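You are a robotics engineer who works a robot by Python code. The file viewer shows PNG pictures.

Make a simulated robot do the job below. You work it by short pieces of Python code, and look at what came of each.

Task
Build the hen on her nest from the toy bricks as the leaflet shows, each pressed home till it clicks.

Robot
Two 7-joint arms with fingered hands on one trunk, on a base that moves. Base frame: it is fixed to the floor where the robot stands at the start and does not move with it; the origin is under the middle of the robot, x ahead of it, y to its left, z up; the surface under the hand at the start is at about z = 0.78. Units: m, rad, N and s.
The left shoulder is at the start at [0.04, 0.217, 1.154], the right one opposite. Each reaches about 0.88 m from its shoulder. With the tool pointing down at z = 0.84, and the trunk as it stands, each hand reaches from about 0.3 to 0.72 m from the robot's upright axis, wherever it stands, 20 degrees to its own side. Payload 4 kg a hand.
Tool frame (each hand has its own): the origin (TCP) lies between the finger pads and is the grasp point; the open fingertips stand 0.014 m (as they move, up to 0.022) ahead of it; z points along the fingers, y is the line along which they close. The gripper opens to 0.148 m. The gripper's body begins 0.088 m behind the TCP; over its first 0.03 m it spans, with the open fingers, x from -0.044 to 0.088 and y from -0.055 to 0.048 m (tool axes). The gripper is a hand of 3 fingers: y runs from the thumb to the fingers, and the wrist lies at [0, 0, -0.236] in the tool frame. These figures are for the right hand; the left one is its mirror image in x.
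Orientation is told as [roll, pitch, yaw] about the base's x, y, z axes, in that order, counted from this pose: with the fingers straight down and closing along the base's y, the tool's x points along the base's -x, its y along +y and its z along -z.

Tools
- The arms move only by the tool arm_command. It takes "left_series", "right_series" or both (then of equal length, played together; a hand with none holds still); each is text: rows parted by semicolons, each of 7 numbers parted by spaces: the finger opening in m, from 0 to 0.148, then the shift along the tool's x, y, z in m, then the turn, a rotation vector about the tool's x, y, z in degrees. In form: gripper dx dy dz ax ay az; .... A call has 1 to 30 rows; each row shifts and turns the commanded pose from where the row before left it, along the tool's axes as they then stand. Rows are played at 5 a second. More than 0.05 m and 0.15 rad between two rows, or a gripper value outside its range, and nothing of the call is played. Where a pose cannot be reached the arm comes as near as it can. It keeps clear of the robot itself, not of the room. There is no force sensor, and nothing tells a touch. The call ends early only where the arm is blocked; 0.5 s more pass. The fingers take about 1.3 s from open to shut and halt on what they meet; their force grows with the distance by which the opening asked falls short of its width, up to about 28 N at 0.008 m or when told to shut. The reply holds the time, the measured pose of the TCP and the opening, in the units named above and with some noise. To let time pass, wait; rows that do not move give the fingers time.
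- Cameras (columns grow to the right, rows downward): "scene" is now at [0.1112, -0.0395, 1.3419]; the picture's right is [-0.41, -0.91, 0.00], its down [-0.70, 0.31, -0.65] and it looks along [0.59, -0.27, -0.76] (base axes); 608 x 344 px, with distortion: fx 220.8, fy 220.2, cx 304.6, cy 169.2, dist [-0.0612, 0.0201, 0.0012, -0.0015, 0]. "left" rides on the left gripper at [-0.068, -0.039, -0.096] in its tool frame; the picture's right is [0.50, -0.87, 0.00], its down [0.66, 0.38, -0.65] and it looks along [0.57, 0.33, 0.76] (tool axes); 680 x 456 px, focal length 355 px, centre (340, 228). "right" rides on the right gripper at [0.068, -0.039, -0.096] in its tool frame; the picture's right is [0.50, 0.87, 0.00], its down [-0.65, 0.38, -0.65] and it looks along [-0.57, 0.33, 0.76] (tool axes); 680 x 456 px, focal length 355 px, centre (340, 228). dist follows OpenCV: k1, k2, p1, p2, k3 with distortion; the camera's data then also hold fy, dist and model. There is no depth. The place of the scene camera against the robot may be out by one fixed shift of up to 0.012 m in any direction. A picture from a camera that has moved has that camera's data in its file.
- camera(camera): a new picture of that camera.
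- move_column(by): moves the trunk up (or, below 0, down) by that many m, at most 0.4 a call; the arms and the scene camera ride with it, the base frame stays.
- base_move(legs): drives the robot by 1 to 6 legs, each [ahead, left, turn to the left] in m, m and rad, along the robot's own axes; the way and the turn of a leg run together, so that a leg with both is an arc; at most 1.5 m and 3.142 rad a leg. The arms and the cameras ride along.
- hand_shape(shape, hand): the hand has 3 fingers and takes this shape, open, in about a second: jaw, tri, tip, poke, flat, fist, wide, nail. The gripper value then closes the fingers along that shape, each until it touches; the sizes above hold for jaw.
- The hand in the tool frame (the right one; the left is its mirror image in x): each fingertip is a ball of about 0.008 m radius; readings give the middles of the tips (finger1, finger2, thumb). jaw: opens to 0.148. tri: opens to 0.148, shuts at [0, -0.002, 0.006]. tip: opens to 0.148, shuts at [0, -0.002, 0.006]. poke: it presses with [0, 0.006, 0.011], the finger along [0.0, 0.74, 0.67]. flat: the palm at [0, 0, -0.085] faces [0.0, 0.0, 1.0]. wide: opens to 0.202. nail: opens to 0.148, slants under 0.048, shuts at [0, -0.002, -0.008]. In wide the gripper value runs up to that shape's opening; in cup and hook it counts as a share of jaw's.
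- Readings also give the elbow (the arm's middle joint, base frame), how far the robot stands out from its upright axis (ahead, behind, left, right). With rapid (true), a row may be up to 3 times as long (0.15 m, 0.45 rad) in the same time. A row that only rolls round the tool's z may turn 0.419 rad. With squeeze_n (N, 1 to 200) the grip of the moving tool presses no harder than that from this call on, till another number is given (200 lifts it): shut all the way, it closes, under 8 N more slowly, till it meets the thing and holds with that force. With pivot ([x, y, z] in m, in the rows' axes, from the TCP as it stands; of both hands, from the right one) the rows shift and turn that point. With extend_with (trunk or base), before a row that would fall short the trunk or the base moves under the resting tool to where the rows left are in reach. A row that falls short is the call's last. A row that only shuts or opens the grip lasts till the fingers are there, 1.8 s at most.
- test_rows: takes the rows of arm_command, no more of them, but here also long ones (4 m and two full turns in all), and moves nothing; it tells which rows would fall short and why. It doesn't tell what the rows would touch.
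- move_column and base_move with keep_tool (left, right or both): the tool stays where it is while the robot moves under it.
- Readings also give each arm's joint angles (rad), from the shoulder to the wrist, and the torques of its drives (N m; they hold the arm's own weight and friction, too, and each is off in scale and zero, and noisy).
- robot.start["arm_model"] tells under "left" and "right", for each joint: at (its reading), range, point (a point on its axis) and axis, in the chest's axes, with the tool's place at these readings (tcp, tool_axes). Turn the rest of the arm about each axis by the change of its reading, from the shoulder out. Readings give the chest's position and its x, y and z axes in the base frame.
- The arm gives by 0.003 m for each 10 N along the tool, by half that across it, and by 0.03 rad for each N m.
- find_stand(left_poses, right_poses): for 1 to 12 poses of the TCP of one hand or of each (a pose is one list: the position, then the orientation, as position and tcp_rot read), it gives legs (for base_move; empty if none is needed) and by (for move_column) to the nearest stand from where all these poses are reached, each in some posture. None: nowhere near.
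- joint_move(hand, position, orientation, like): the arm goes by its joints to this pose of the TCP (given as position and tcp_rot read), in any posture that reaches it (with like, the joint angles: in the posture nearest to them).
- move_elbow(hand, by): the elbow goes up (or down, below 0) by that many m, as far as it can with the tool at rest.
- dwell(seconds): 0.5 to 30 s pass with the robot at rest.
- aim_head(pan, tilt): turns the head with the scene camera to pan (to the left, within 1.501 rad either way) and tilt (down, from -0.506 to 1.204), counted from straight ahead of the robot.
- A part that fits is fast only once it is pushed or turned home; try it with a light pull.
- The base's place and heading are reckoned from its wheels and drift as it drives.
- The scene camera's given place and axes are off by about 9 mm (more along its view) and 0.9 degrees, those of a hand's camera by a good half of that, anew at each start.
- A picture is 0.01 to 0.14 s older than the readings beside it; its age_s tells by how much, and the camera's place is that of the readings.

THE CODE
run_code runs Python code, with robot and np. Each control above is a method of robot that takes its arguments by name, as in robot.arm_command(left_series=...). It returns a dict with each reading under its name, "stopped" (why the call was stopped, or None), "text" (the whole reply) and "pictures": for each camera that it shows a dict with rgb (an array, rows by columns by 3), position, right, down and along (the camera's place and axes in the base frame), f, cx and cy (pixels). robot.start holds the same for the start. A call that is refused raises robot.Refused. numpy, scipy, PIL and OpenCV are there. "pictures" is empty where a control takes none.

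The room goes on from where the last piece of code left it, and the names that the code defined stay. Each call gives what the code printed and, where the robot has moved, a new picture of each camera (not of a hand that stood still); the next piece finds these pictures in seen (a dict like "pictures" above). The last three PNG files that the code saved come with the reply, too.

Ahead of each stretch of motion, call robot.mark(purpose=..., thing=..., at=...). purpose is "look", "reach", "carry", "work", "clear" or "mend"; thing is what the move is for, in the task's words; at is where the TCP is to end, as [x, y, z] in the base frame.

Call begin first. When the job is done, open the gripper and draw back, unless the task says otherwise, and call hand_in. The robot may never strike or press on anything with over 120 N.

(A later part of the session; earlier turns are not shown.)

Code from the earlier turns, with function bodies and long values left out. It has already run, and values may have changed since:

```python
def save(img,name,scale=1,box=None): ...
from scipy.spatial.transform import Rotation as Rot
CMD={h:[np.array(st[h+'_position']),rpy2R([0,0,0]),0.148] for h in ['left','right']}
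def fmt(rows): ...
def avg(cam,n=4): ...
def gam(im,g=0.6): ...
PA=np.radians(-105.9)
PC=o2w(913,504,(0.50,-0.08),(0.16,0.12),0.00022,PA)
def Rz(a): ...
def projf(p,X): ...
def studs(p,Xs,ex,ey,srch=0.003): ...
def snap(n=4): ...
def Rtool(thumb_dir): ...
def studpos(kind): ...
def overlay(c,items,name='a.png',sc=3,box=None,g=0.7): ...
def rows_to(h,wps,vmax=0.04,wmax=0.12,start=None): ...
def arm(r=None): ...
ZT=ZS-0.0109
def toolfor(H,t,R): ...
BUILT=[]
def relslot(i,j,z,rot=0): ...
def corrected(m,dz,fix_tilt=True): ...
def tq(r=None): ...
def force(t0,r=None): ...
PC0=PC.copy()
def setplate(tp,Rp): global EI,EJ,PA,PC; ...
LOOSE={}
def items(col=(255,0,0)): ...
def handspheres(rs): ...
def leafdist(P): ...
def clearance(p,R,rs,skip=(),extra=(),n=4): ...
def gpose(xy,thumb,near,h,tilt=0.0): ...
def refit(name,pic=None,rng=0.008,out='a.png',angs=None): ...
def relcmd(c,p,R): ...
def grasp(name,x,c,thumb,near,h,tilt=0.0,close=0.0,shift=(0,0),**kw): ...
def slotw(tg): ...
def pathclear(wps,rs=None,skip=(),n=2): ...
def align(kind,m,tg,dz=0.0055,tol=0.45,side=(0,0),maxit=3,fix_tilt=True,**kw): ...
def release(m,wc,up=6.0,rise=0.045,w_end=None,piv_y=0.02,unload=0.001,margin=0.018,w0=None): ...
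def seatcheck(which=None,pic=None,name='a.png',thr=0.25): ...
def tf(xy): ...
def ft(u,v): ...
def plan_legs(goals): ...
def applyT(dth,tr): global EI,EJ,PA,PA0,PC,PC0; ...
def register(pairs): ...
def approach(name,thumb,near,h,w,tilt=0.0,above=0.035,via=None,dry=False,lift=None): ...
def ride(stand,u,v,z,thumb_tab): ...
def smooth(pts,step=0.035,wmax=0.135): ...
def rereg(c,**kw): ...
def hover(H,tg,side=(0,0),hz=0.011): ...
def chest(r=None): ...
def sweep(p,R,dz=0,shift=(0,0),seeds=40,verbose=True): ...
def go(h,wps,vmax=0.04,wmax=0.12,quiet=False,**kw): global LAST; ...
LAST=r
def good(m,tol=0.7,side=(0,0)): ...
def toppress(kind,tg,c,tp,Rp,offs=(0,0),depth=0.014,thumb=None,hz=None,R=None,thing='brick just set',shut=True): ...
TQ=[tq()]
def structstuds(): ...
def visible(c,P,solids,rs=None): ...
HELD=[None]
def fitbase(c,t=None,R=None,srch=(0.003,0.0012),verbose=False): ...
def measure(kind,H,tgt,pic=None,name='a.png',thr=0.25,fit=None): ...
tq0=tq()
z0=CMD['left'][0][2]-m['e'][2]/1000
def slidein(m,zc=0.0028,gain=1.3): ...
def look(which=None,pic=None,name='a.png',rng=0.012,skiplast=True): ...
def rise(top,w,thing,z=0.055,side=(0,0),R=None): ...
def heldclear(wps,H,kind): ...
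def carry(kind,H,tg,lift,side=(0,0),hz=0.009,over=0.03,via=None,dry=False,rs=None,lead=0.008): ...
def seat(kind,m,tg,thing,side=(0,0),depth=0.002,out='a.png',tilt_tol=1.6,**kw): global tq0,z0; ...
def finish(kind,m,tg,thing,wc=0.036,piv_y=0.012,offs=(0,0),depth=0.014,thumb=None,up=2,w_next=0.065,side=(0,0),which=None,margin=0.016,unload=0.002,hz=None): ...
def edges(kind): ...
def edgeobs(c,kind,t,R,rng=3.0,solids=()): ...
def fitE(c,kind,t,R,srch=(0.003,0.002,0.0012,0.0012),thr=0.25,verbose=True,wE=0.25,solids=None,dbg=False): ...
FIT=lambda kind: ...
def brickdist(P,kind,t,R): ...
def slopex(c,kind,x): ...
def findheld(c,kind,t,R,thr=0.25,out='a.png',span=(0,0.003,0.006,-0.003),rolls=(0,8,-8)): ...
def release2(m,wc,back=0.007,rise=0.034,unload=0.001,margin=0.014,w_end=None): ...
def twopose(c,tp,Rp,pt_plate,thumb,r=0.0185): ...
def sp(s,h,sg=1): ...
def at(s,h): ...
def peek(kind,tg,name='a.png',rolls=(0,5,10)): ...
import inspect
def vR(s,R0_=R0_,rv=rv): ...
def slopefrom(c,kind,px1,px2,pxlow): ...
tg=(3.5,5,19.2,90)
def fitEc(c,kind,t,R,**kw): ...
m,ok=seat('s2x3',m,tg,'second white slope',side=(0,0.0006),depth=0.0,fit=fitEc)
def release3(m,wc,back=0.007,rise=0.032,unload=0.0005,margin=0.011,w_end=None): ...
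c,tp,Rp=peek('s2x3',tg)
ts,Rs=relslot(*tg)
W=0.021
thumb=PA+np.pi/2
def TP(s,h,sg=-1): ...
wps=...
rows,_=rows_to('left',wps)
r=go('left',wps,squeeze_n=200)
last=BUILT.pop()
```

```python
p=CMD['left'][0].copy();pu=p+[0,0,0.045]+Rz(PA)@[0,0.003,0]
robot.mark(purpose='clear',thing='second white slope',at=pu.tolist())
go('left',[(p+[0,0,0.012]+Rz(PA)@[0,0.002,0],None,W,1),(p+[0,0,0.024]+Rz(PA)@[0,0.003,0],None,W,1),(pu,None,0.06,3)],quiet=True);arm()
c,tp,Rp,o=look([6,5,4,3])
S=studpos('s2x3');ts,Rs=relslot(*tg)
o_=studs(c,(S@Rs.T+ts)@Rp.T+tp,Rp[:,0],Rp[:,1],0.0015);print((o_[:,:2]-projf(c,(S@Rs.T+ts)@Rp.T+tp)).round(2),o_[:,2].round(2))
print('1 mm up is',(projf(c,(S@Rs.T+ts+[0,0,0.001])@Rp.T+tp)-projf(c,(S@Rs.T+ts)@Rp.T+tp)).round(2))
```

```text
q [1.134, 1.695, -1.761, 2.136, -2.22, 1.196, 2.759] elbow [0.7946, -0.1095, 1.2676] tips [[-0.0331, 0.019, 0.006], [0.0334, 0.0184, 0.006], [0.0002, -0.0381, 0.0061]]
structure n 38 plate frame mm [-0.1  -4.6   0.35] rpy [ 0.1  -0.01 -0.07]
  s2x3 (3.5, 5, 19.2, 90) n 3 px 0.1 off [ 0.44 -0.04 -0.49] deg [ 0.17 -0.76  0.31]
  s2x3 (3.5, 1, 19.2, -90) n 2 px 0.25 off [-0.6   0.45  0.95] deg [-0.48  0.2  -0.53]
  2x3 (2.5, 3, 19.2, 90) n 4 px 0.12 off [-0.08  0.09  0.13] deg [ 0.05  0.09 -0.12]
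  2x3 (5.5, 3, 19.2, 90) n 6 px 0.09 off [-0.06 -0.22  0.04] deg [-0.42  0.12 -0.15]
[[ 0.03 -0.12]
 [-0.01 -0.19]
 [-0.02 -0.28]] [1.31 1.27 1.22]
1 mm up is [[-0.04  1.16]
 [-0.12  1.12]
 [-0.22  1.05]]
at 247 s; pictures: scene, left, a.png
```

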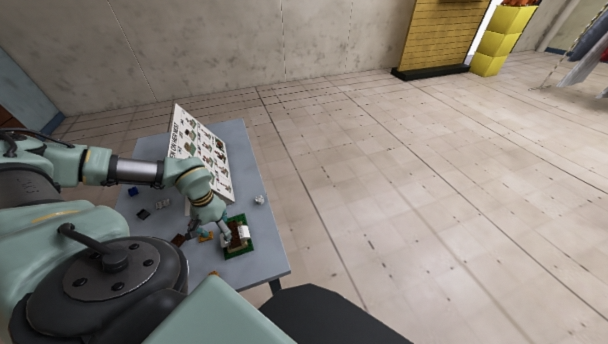

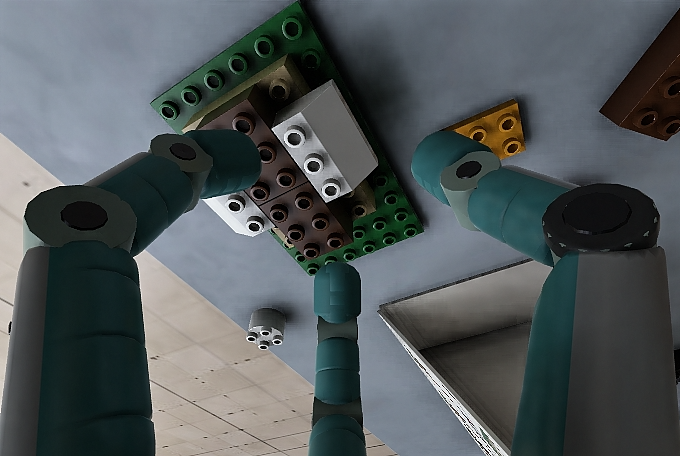

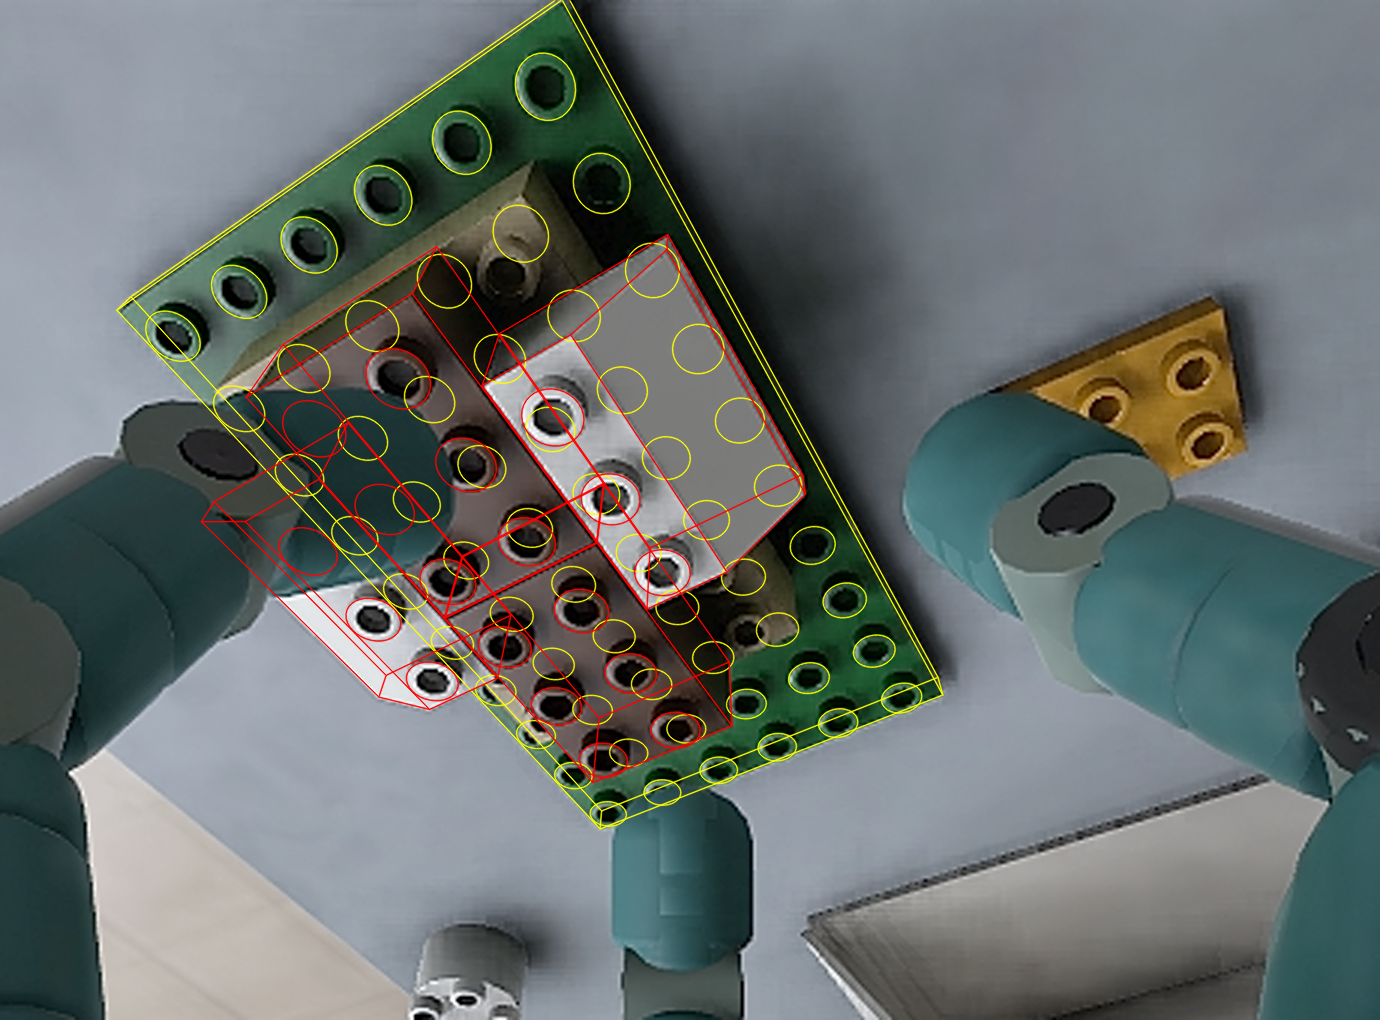

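```python
print((PC-PC0)*1000)
th=LOOSE['or2'][2]+np.pi
approach('or2',th,0.012,0.015,0.056,dry=True)
g=gpose(LOOSE['or2'][1],th,0.012,0.015);sweep(*g)
tg=(6,3,38.4,0);t,R=slotw(tg);gp=gpose(t[:2],PA,0.008,0.015+t[2]-ZT);sweep(*gp);print(clearance(*gp,[0.025,0.025,0.013]))
```

```text
[4.6405 2.4126]
12 rows [(23.4, 'or2', 'f2', 11), (30.3, 'or2', 'f1', 10)] at grip [(13.2, 'white3', 'th'), (38.0, 'or1', 'f2'), (125.4, 'bslope', 'th')]
every row is in reach
  elbow [ 0.74 -0.03  1.03] q [ 0.08  0.79  1.94  0.99  0.38 -2.11  3.  ]
  elbow [ 0.91 -0.    1.14] q [ 2.11  2.22 -2.27  0.99  1.83 -1.41 -2.79]
  elbow [ 0.91 -0.03  1.19] q [ 1.91  2.1  -2.47  0.99  2.08 -1.15 -2.89]
  elbow [ 0.79 -0.11  1.24] q [-0.17  1.58 -1.69  0.99 -2.45 -0.76  2.39]
  elbow [ 0.91 -0.01  1.16] q [ 2.04  2.18 -2.35  0.99 -1.96  1.31 -0.42]
  elbow [ 0.9  -0.04  1.21] q [ 1.8   2.03 -2.57  0.99 -1.44  1.02 -0.38]
  elbow [ 0.78 -0.11  1.24] q [-0.21  1.58 -1.66  0.99  0.3   0.76 -1.14]
  elbow [0.38 0.12 1.07] q [ 1.   -0.03  1.62  1.88 -0.32 -2.06  2.99]
  elbow [ 0.75 -0.12  1.22] q [ 0.02  1.48 -0.56  1.88  1.65 -1.29 -1.39]
  elbow [ 0.73 -0.12  1.25] q [ 1.55  1.51 -2.2   1.88  1.65 -1.13 -1.41]
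  elbow [ 0.52 -0.09  1.36] q [-1.09  2.37 -0.36  1.88 -2.84 -0.04  3.  ]
  elbow [ 0.77 -0.1   1.15] q [-0.3   1.28 -0.04  1.88 -2.43  1.6   0.82]
  elbow [ 0.75 -0.12  1.21] q [-0.    1.47 -0.54  1.88 -2.21  1.3   1.02]
  elbow [ 0.73 -0.12  1.24] q [ 1.49  1.51 -2.13  1.88 -2.11  1.13  1.12]
  elbow [ 0.6  -0.12  1.34] q [-0.98  2.11 -0.18  1.88 -1.67  0.38  1.45]
[(5.4, "('2x3', (5.5, 3, 19.2, 90))", 'f2'), (9.5, "('s2x3', (3.5, 1, 19.2, -90))", 'f2'), (9.5, "('s2x3', (3.5, 5, 19.2, 90))", 'f1'), (20.9, "('2x4', (6, 3, 0, 0))", 'f1')]
at 247 s; pictures: scene
```

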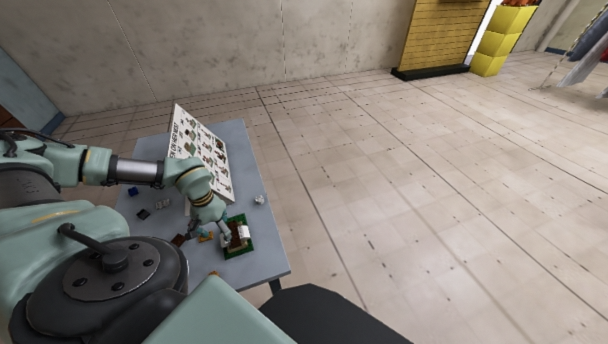

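```python
robot.mark(purpose='reach',thing='orange 2x2 brick',at=g[0].tolist())
approach('or2',th,0.012,0.015,0.056)
pic=snap();x,c,scv=refit('or2',pic,0.012,out=None,angs=np.arange(0,90,1.)+32)
overlay(c,[('2x2',np.r_[x[:2],x[2]-0.0237],Rz(x[3]),(0,255,0))]+items(),'a.png',sc=2)
```

```text
12 rows [(23.4, 'or2', 'f2', 11), (30.3, 'or2', 'f1', 10)] at grip [(13.2, 'white3', 'th'), (38.0, 'or1', 'f2'), (125.4, 'bslope', 'th')]
every row is in reach
t 250.5 stop None pos [ 0.9031 -0.2585  0.8367] err mm [2.8 2.3 1.1] rot err deg [ 0.04 -0.07 -0.04] w 0.0568
  q [1.518, 2.009, -2.417, 1.084, -1.279, 0.963, -0.377] elbow [0.896, -0.0432, 1.2495] tips [[-0.0307, 0.0184, 0.0053], [0.0312, 0.0183, 0.0063], [0.0005, -0.0362, 0.0059]]
fit [ 0.9014 -0.2513  0.8039] 79.72 n [4] rms px 0.05
or2 score 0.6 moved mm [-1.5 -2.2] deg 2.3 dz 0.6
at 251 s; pictures: scene, left, a.png
```

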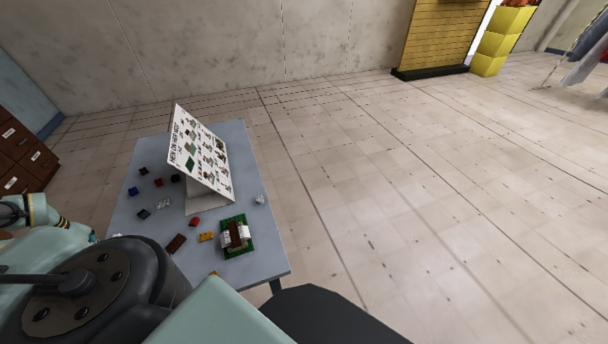

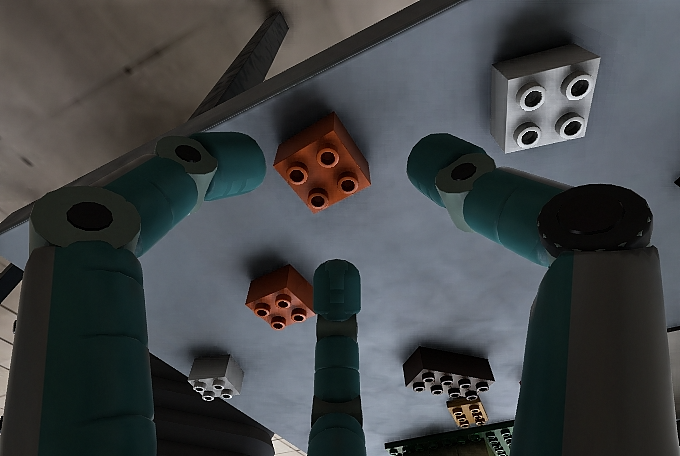

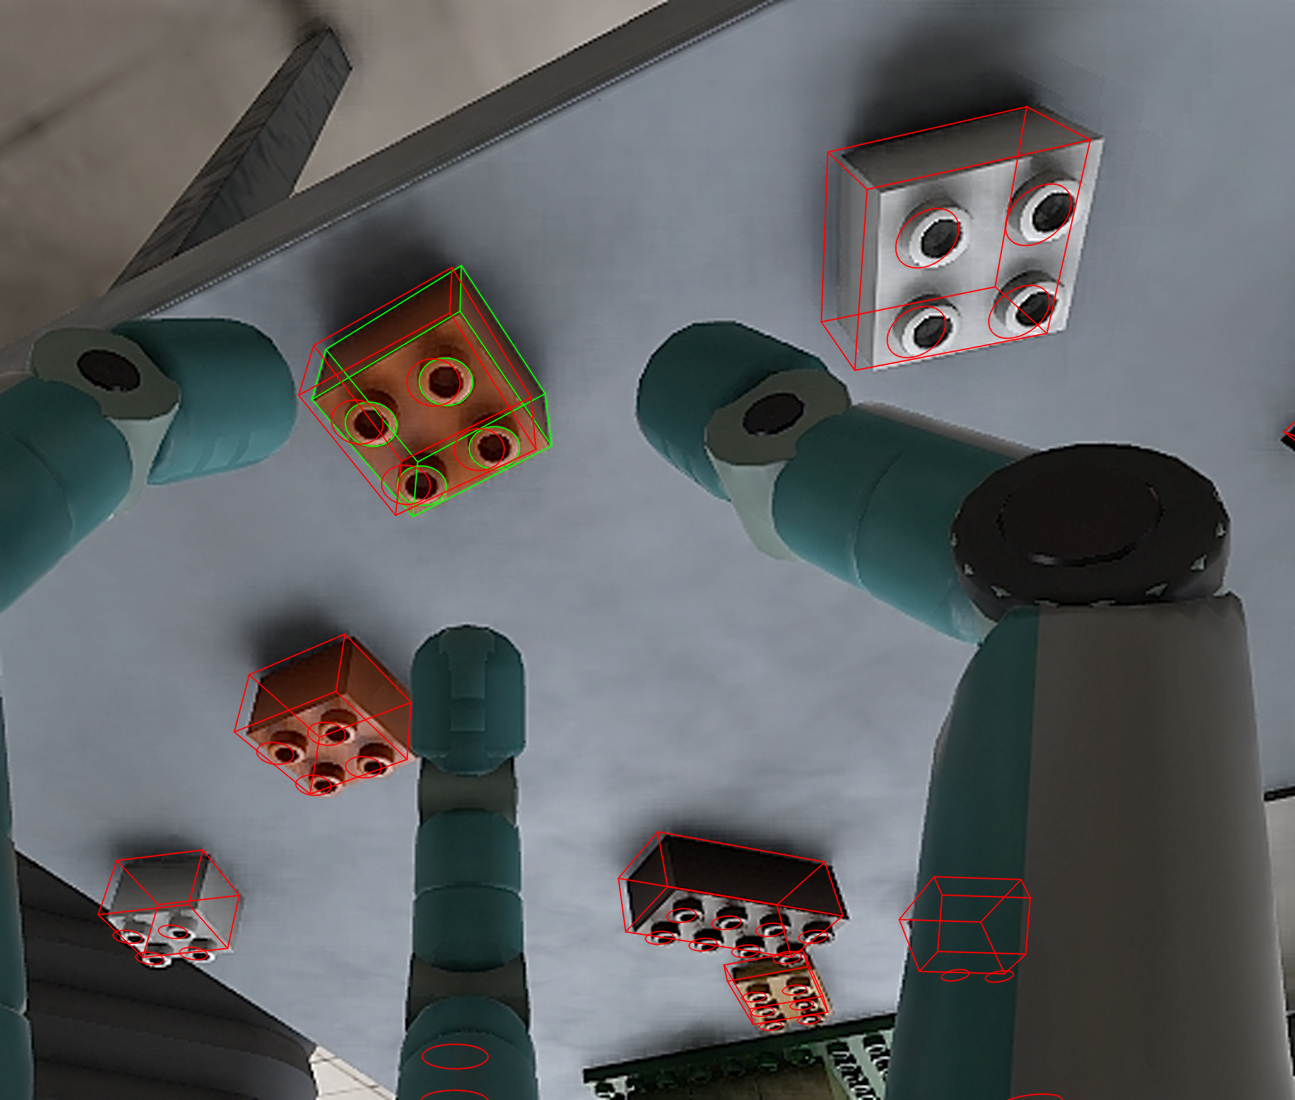

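```python
for n in('or1','white3','white1'):
    y,_,s_=refit(n,pic,0.01,out=None)
    if s_>0.3 and abs(y[2]-ZT-0.0237)<0.004: LOOSE[n][1]=y[:2].copy();LOOSE[n][2]=y[3]
x[2]=ZT+0.0237+0.0003
pic,c,t,R=grasp('or2',x,c,x[3]+np.pi,0.012,0.015,close=0.0,squeeze_n=200)
R=Rz(x[3]+np.pi)
H=findheld(c,'2x2',t,R,span=(0,-0.003,-0.006,0.003))
```

```text
fit [ 0.8491 -0.1641  0.8041] 78.52 n [4] rms px 0.02
or1 score 0.68 moved mm [-1.6 -2.8] deg 1.1 dz 0.8
fit [ 0.8636 -0.337   0.8038] 62.0 n [4] rms px 0.04
white3 score 0.63 moved mm [-1.  -1.8] deg 1.6 dz 0.5
fit [ 0.8173 -0.0467  0.8044] 58.74 n [4] rms px 0.04
white1 score 0.74 moved mm [-1.7 -2.6] deg -1.0 dz 1.1
t 254.2 stop None pos [ 0.8992 -0.2638  0.7999] err mm [0.8 0.7 1.1] rot err deg [ 0.04 -0.05 -0.09] w 0.0179
  q [1.862, 2.049, -2.557, 0.96, -1.503, 1.059, -0.358] elbow [0.8973, -0.0349, 1.1996] tips [[-0.0195, 0.0078, 0.0045], [0.0214, 0.0093, 0.0041], [-0.0003, 0.0005, 0.0013]]
held: n 3 max px 0.0 edges (0, 1) in hand [-0.9 14.8 19.2] tilt [3.5 4.9]
at 254 s; pictures: scene, left, a.png
```

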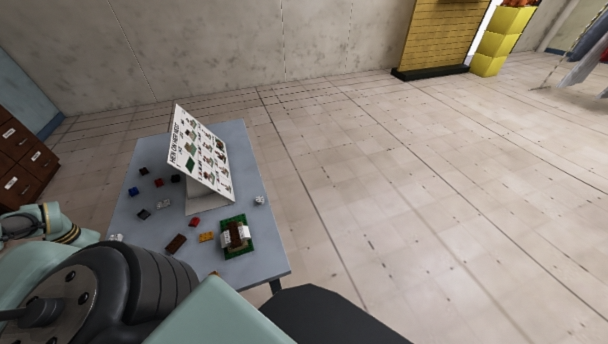

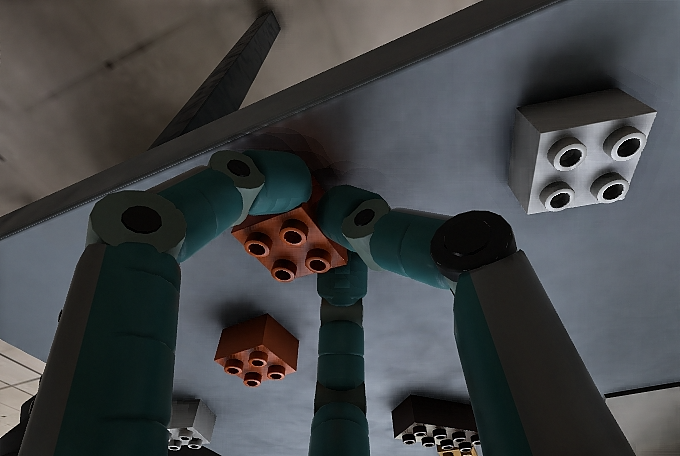

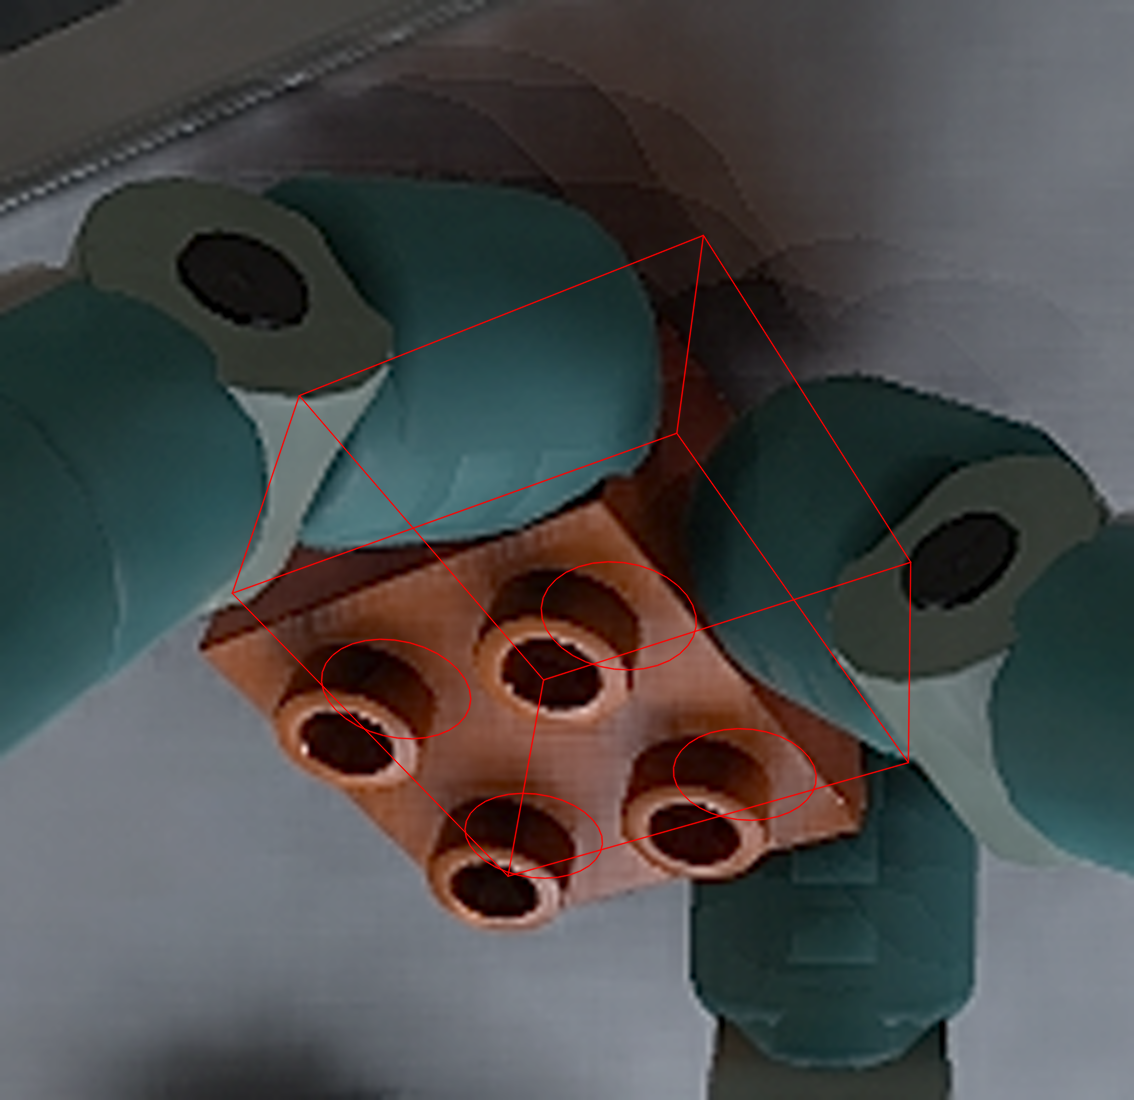

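```python
H=findheld(c,'2x2',t,R,span=(0.006,0.009,0.012),rolls=(0,8,-8,16,-16))
print(np.degrees(Rot.from_matrix((c['Rt']@H[1])@R.T).as_rotvec())@Rtool(x[3]+np.pi))
```

```text
held: n 4 max px 0.08 edges (0, 1) in hand [ 1.8 18.2 17.6] tilt [0.2 8. ]
[ 8.0536 -0.1274  0.1135]
at 254 s; pictures: a.png
```

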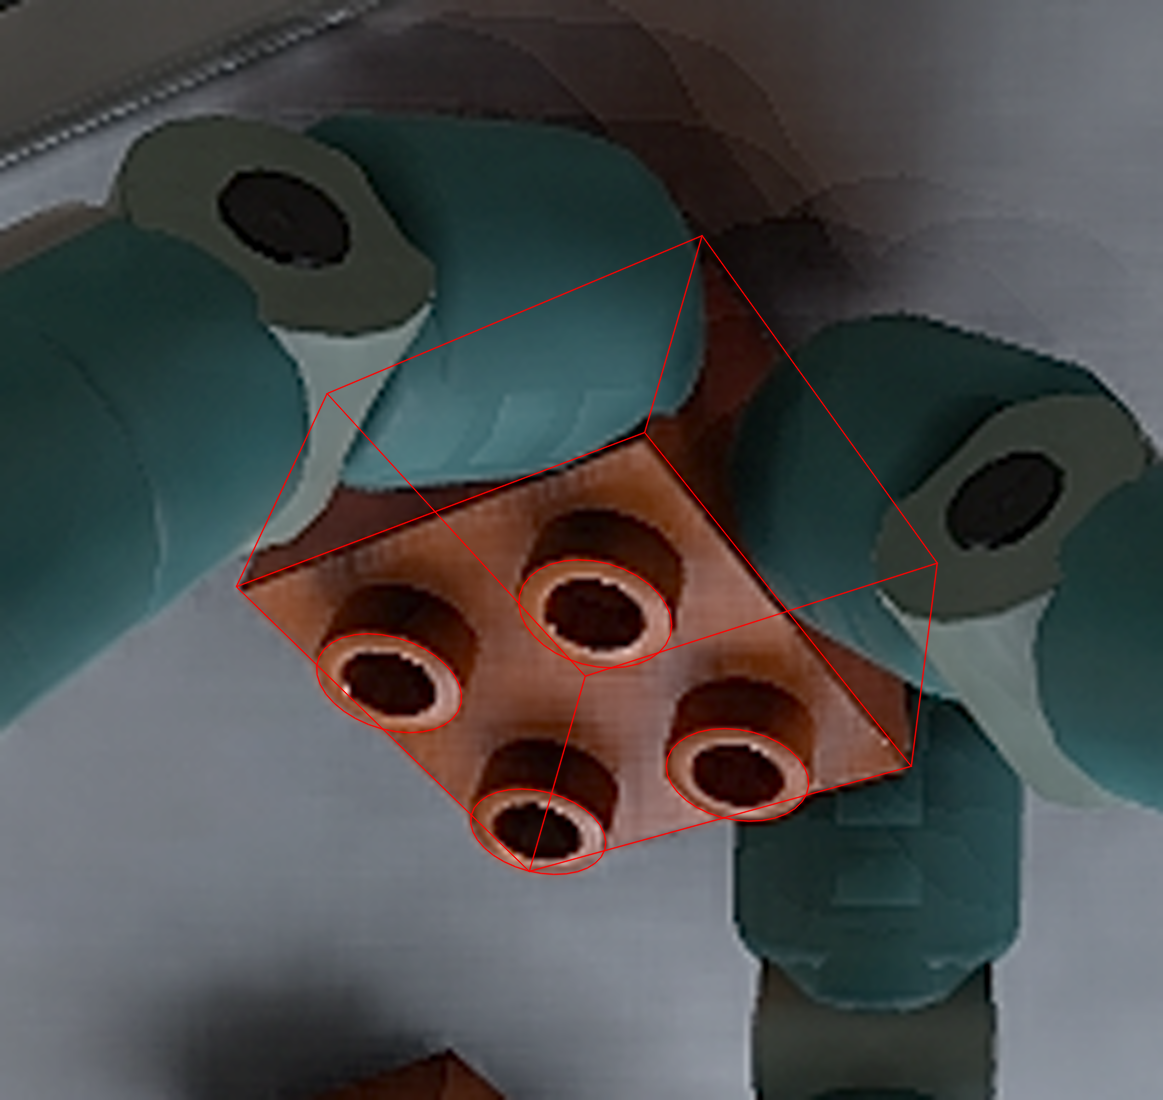

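```python
LOOSE.pop('or2');tg=(6,3,38.4,0)
pS,RS=toolfor(H,*slotw(tg));robot.mark(purpose='carry',thing='orange 2x2 brick',at=pS.tolist())
r=carry('2x2',H,tg,0.05,hz=0.009,over=0.02,rs=[0.022,0.023,0.001],lead=0.006)
if r: m=measure('2x2',H,tg)
```

```text
15 rows [(7.3, "('2x3', (5.5, 3, 19.2, 90))", 'f2', 13), (18.1, "('2x3', (5.5, 3, 19.2, 90))", 'th', 12)] held (np.float64(16.3), '(5.5, 3, 19.2, 90)', 12) end [(-0.6, "('2x3', (5.5, 3, 19.2, 90))", 'f2'), (16.3, "('2x4', (6, 3, 0, 0))", 'f1'), (17.8, "('s2x3', (3.5, 1, 19.2, -90))", 'f2')]
every row is in reach
t 257.9 stop None pos [ 0.5057 -0.1357  0.8495] err mm [0.8 1.5 1.2] rot err deg [ 0.02  0.21 -0.1 ] w 0.0168
  q [1.312, 1.501, -1.916, 1.721, -1.868, 1.197, 0.833] elbow [0.7305, -0.125, 1.2445] tips [[-0.0176, 0.0073, 0.0037], [0.0214, 0.0093, 0.0041], [0.0001, 0.001, 0.0025]]
OFF mm [-0.6   0.8   8.73] deg [-0.56 -7.88  0.21] | n (4, 0.05) in hand [ 2.2 17.8 18.8] | base [-0.6  0.2] 0.1 [-0.01 -0.03  0.03]
at 258 s; pictures: scene, left, a.png
```

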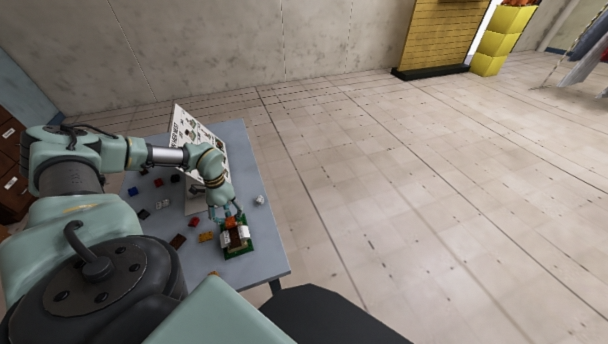

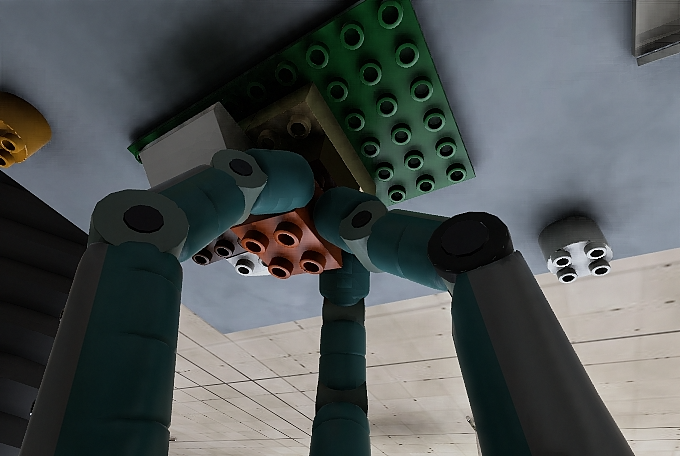

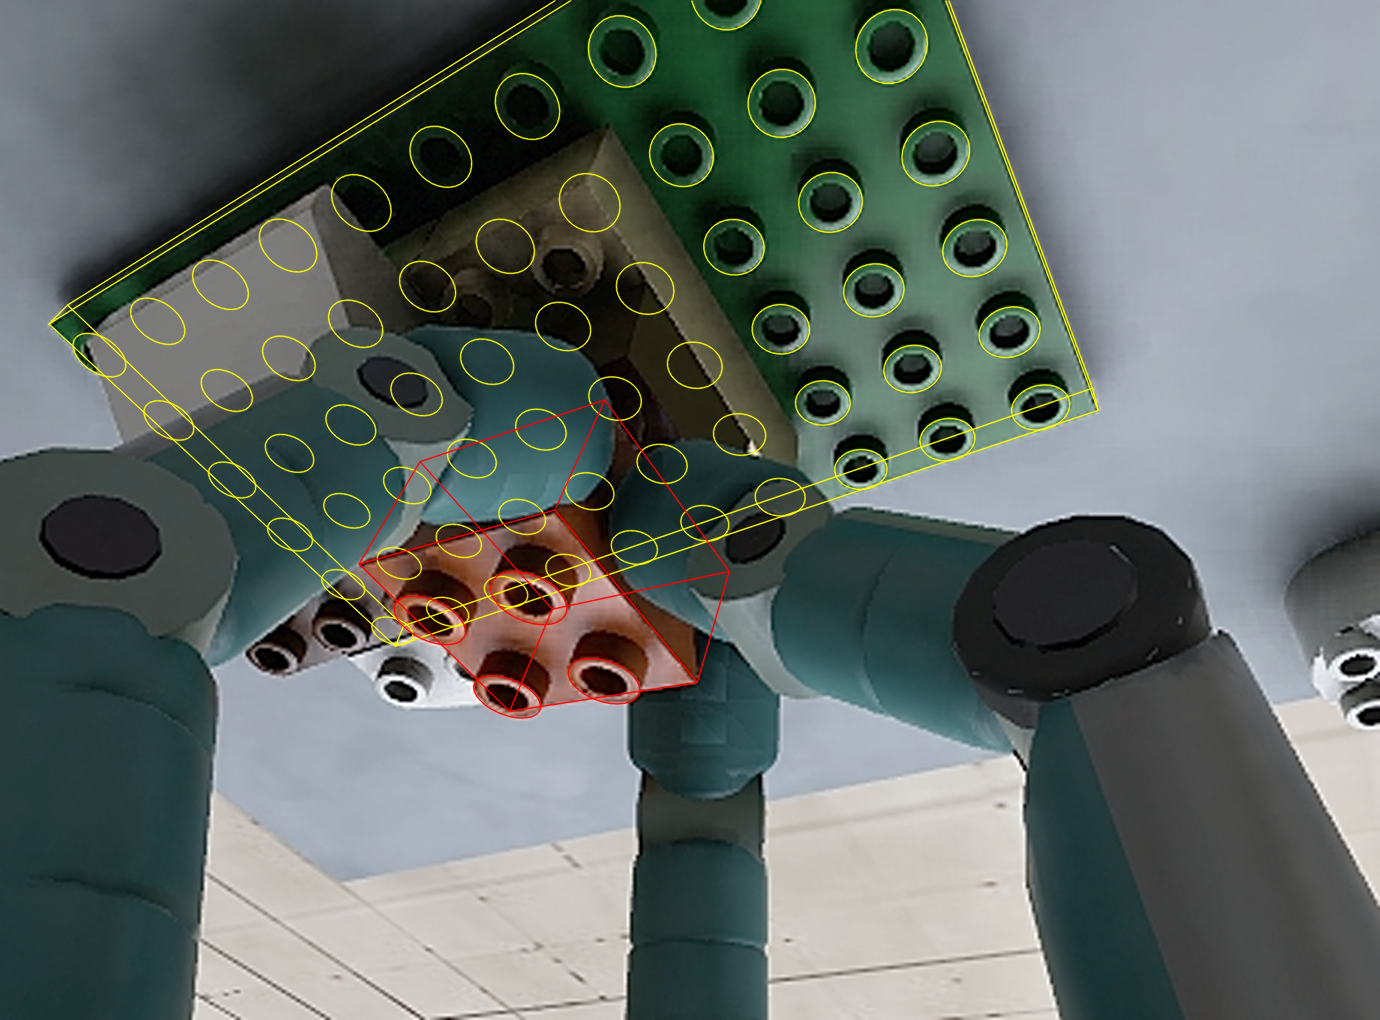

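```python
m=measure('2x2',m['H'],tg,name=None)
p,R=corrected(m,0.0);print(clearance(p,R,[0.022,0.023,0.001],n=5), np.degrees(np.arcsin(-R[2,1])))
print(robot.test_rows(left_series=fmt(rows_to('left',[(p,R,None,2)])[0]))['text'].split('\n')[0])
```

```text
OFF mm [-0.6   0.81  8.73] deg [-0.56 -7.87  0.21] | n (4, 0.05) in hand [ 2.2 17.8 18.8] | base [-0.6  0.2] 0.1 [-0.01 -0.03  0.03]
[(-0.5, "('2x3', (5.5, 3, 19.2, 90))", 'f2'), (15.1, "('2x4', (6, 3, 0, 0))", 'th'), (19.0, 'leaflet', 'cam'), (19.3, "('s2x3', (3.5, 1, 19.2, -90))", 'f2'), (19.7, "('s2x3', (3.5, 5, 19.2, 90))", 'f1')] -15.869991323960068
every row is in reach
at 258 s; pictures: scene
```

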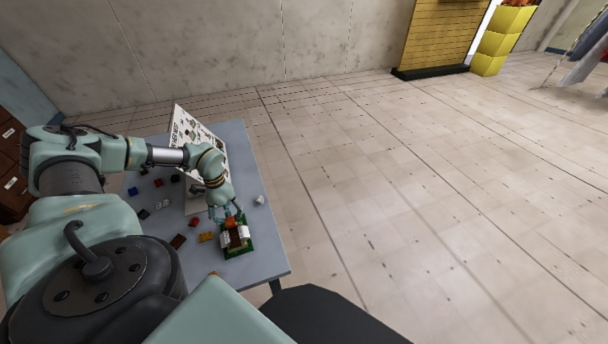

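```python
p,R=corrected(m,0.0058)
go('left',[(p,R,None,2)]);arm()
m=measure('2x2',m['H'],tg)
S=avg('scene');save(gam(S['rgb']),'b.png',5,box=(150,100,300,270))
```

```text
t 259.0 stop None pos [ 0.504  -0.1394  0.8422] err mm [ 0.8  0.1 -0.3] rot err deg [ 0.23 -0.03  0.24] w 0.0166
  q [1.288, 1.429, -1.916, 1.536, -1.674, 1.286, 0.602] elbow [0.7024, -0.1283, 1.2321] tips [[-0.0176, 0.0073, 0.0037], [0.0214, 0.0093, 0.0041], [-0.0006, 0.0001, 0.0015]]
OFF mm [0.77 0.39 5.12] deg [0.1  1.41 0.27] | n (4, 0.01) in hand [ 2.  17.8 18.5] | base [ 0.2 -0.5] -0.1 [-0.08 -0.1  -0.08]
at 259 s; pictures: scene, left, a.png, b.png
```

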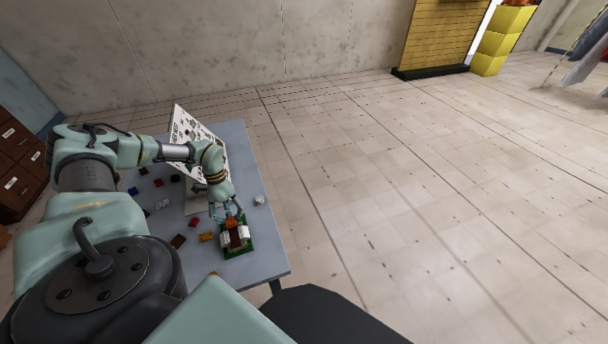

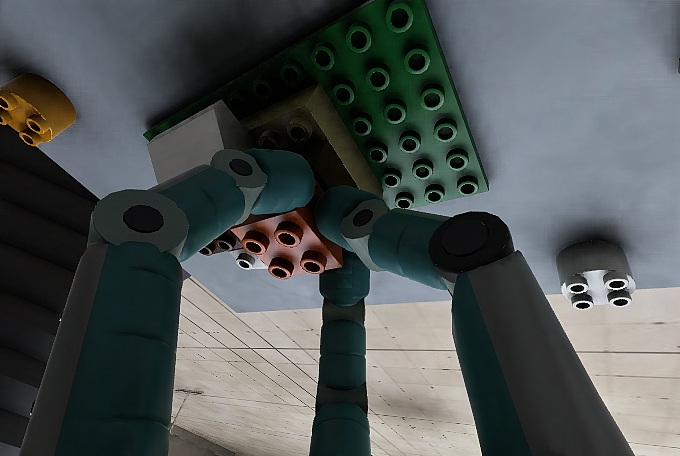

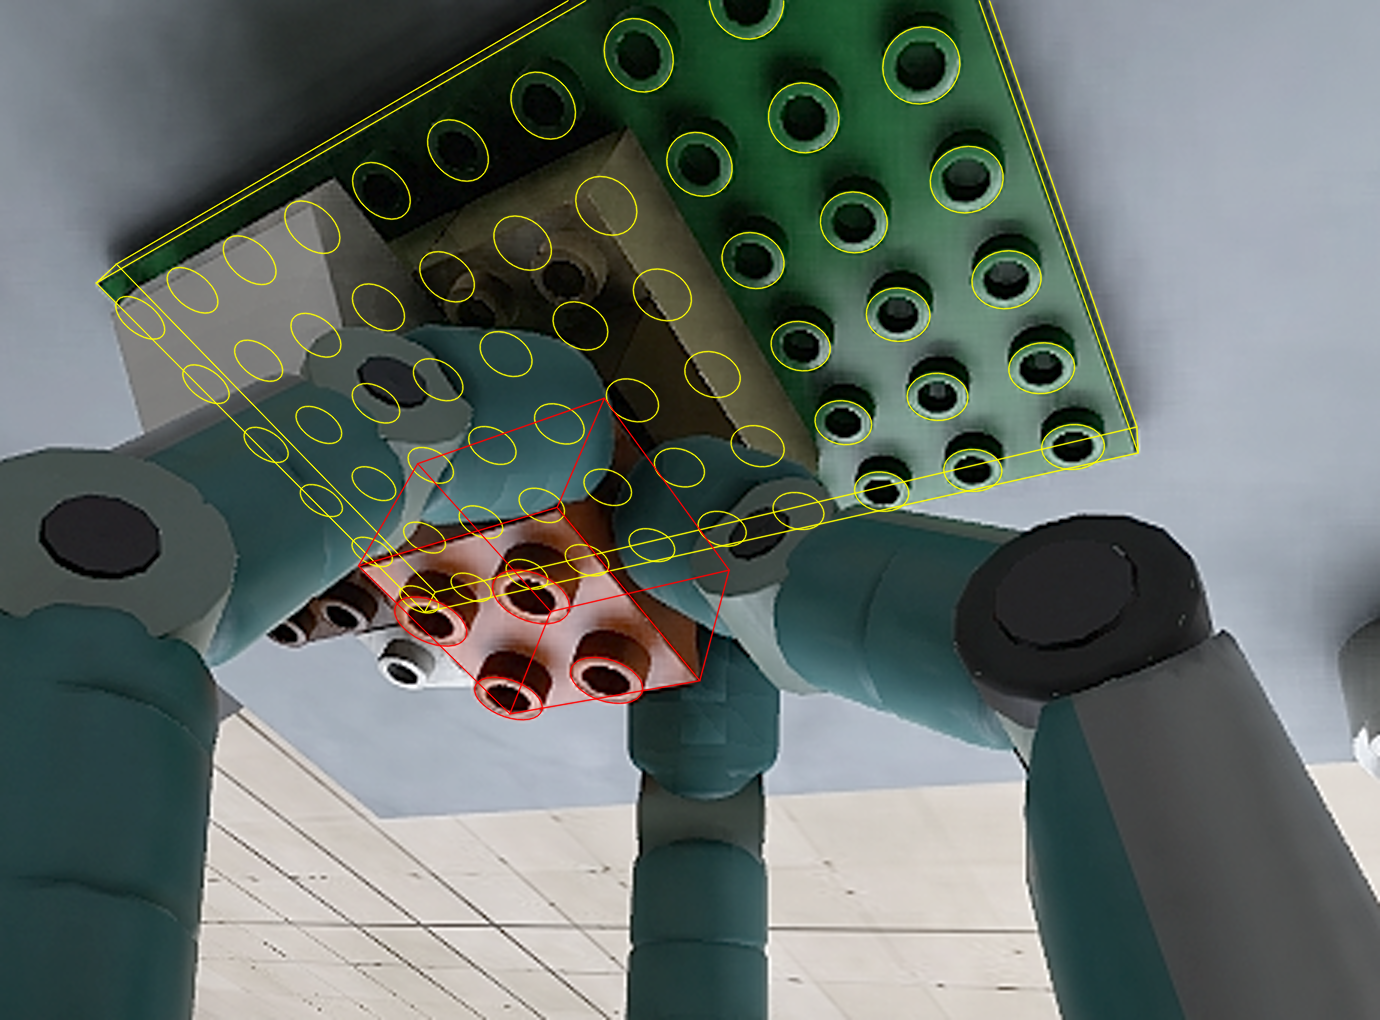

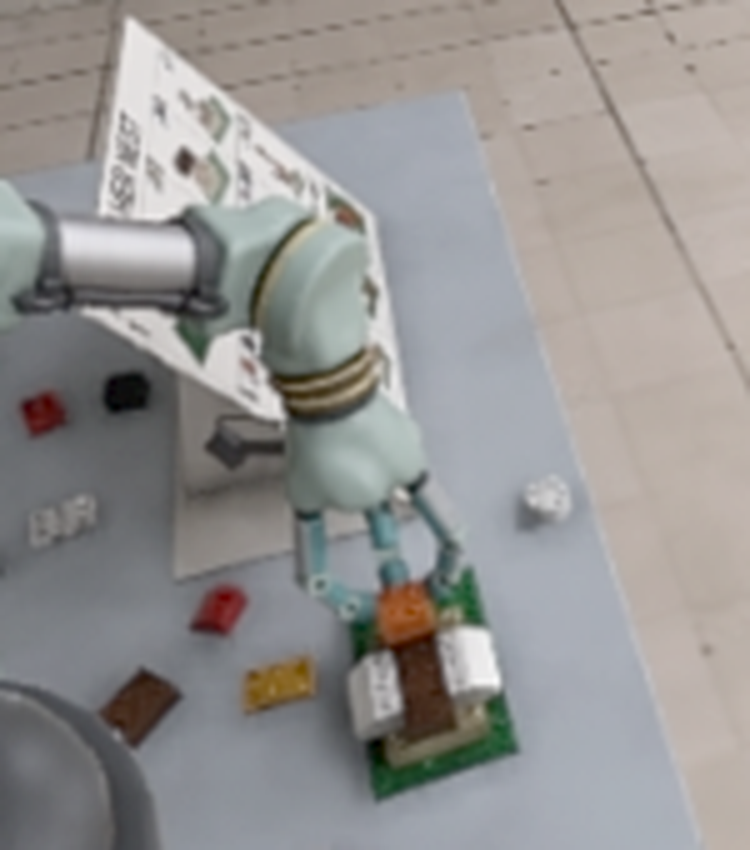

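```python
src=inspect.getsource(seat).replace("tilt_tol=1.6,**kw","tilt_tol=1.6,skip=False,**kw").replace("if it and np.hypot","if (it or skip) and np.hypot")
seat_src=src;exec(src)
m,ok=seat('2x2',m,tg,'orange 2x2 brick',depth=0.001,skip=True);print(ok)
```

```text
F [-0.1  1.4 -0.9]
OFF mm [-0.28 -0.28  3.43] deg [0.01 2.03 0.17] | n (4, 0.02) in hand [ 2.1 18.1 18.5] | base [ 0.3 -0.4] 0.5 [-0.09 -0.13 -0.  ]
t 260.6 stop None pos [ 0.5043 -0.1384  0.8406] err mm [1.3 0.  4.2] rot err deg [ 0.2  -0.14  0.24] w 0.0171
  F [-0.9  3.1 -4.8] [ 5.73  2.38  4.06  0.42 -0.13 -0.32 -0.11] [[-0.0176, 0.0073, 0.0037], [0.0214, 0.0093, 0.0041], [-0.0006, 0.0001, 0.0015]]
OFF mm [-0.24 -0.2   2.85] deg [-0.02  2.97  0.03] | n (4, 0.03) in hand [ 2.  18.2 18.3] | base [-0.4 -0.5] 0.1 [-0.07 -0.11 -0.05]
True
at 261 s; pictures: scene, a.png
```

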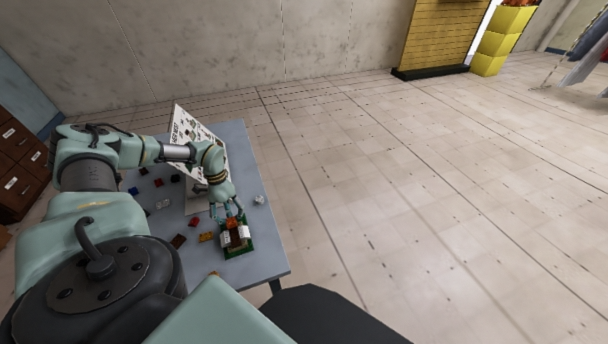

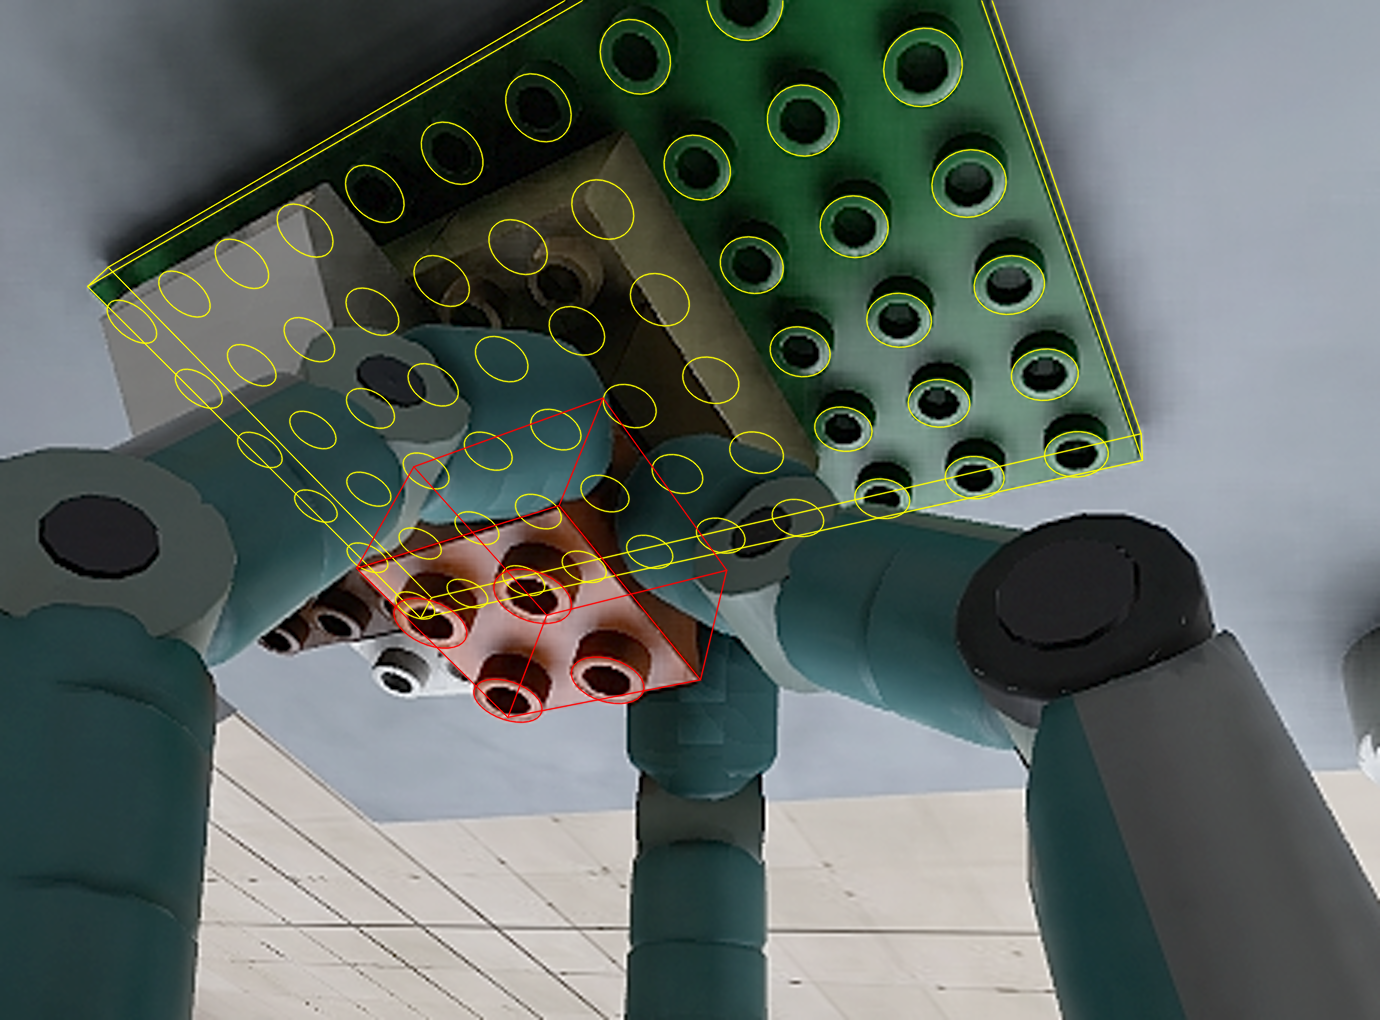

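```python
p,R=corrected(m,0.0);p[2]=z0-0.003
go('left',[(p,R,None,2)],quiet=True);print(force(tq0));m=measure('2x2',m['H'],tg,name=None)
if m['e'][2]<3.2 and np.hypot(*m['e'][:2])<0.6:
    c,tp,Rp,o=finish('2x2',m,tg,'orange 2x2 brick',wc=0.036,up=-20,depth=0.012,thumb=PA,w_next=0.07,unload=0.001)
```

```text
[ 3.   6.8 -0. ]
OFF mm [-0.06  0.03  2.23] deg [-0.14  3.49 -0.04] | n (4, 0.02) in hand [ 1.7 18.5 17.4] | base [-0.7 -1.3] 0.3 [ 0.   -0.09 -0.04]
t 264.3 stop None pos [ 0.5046 -0.1376  0.872 ] err mm [ 1.3  0.5 -0.6] rot err deg [0.09 0.14 0.36] w 0.0418
  q [1.34, 1.497, -1.871, 1.658, -1.798, 1.351, 0.686] elbow [0.7254, -0.1245, 1.243] tips [[-0.0246, 0.0153, 0.0057], [0.0246, 0.0135, 0.0061], [-0.0002, -0.0287, 0.0055]]
structure n 26 plate frame mm [-1.2  -0.37  0.06] rpy [-0.02  0.01  0.51]
  2x2 (6, 3, 38.4, 0) n 4 px 0.06 off [-0.25 -0.12  2.12] deg [ 0.12  3.69 -0.1 ]
t 267.3 stop None pos [ 0.5073 -0.114   0.8614] err mm [-0.8  1.9 10.8] rot err deg [0.17 0.43 0.34] w 0.0
  F [ -1.2  -0.6 -23.2] [[-0.0055, 0.0047, 0.0062], [0.0051, 0.0041, 0.0053], [-0.0001, -0.0039, 0.0052]]
  q [1.342, 1.62, -1.789, 2.016, -2.147, 1.37, 1.033] elbow [0.7689, -0.1158, 1.2568] tips [[-0.0371, 0.0208, 0.0055], [0.0375, 0.0205, 0.0064], [0.0001, -0.0418, 0.0066]]
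structure n 32 plate frame mm [ 0.58  0.25 -0.03] rpy [-0.05  0.01  0.14]
  2x2 (6, 3, 38.4, 0) n 4 px 0.05 off [-0.06 -0.18 -0.26] deg [-0.11  0.19  0.06]
at 269 s; pictures: scene, left, a.png
```

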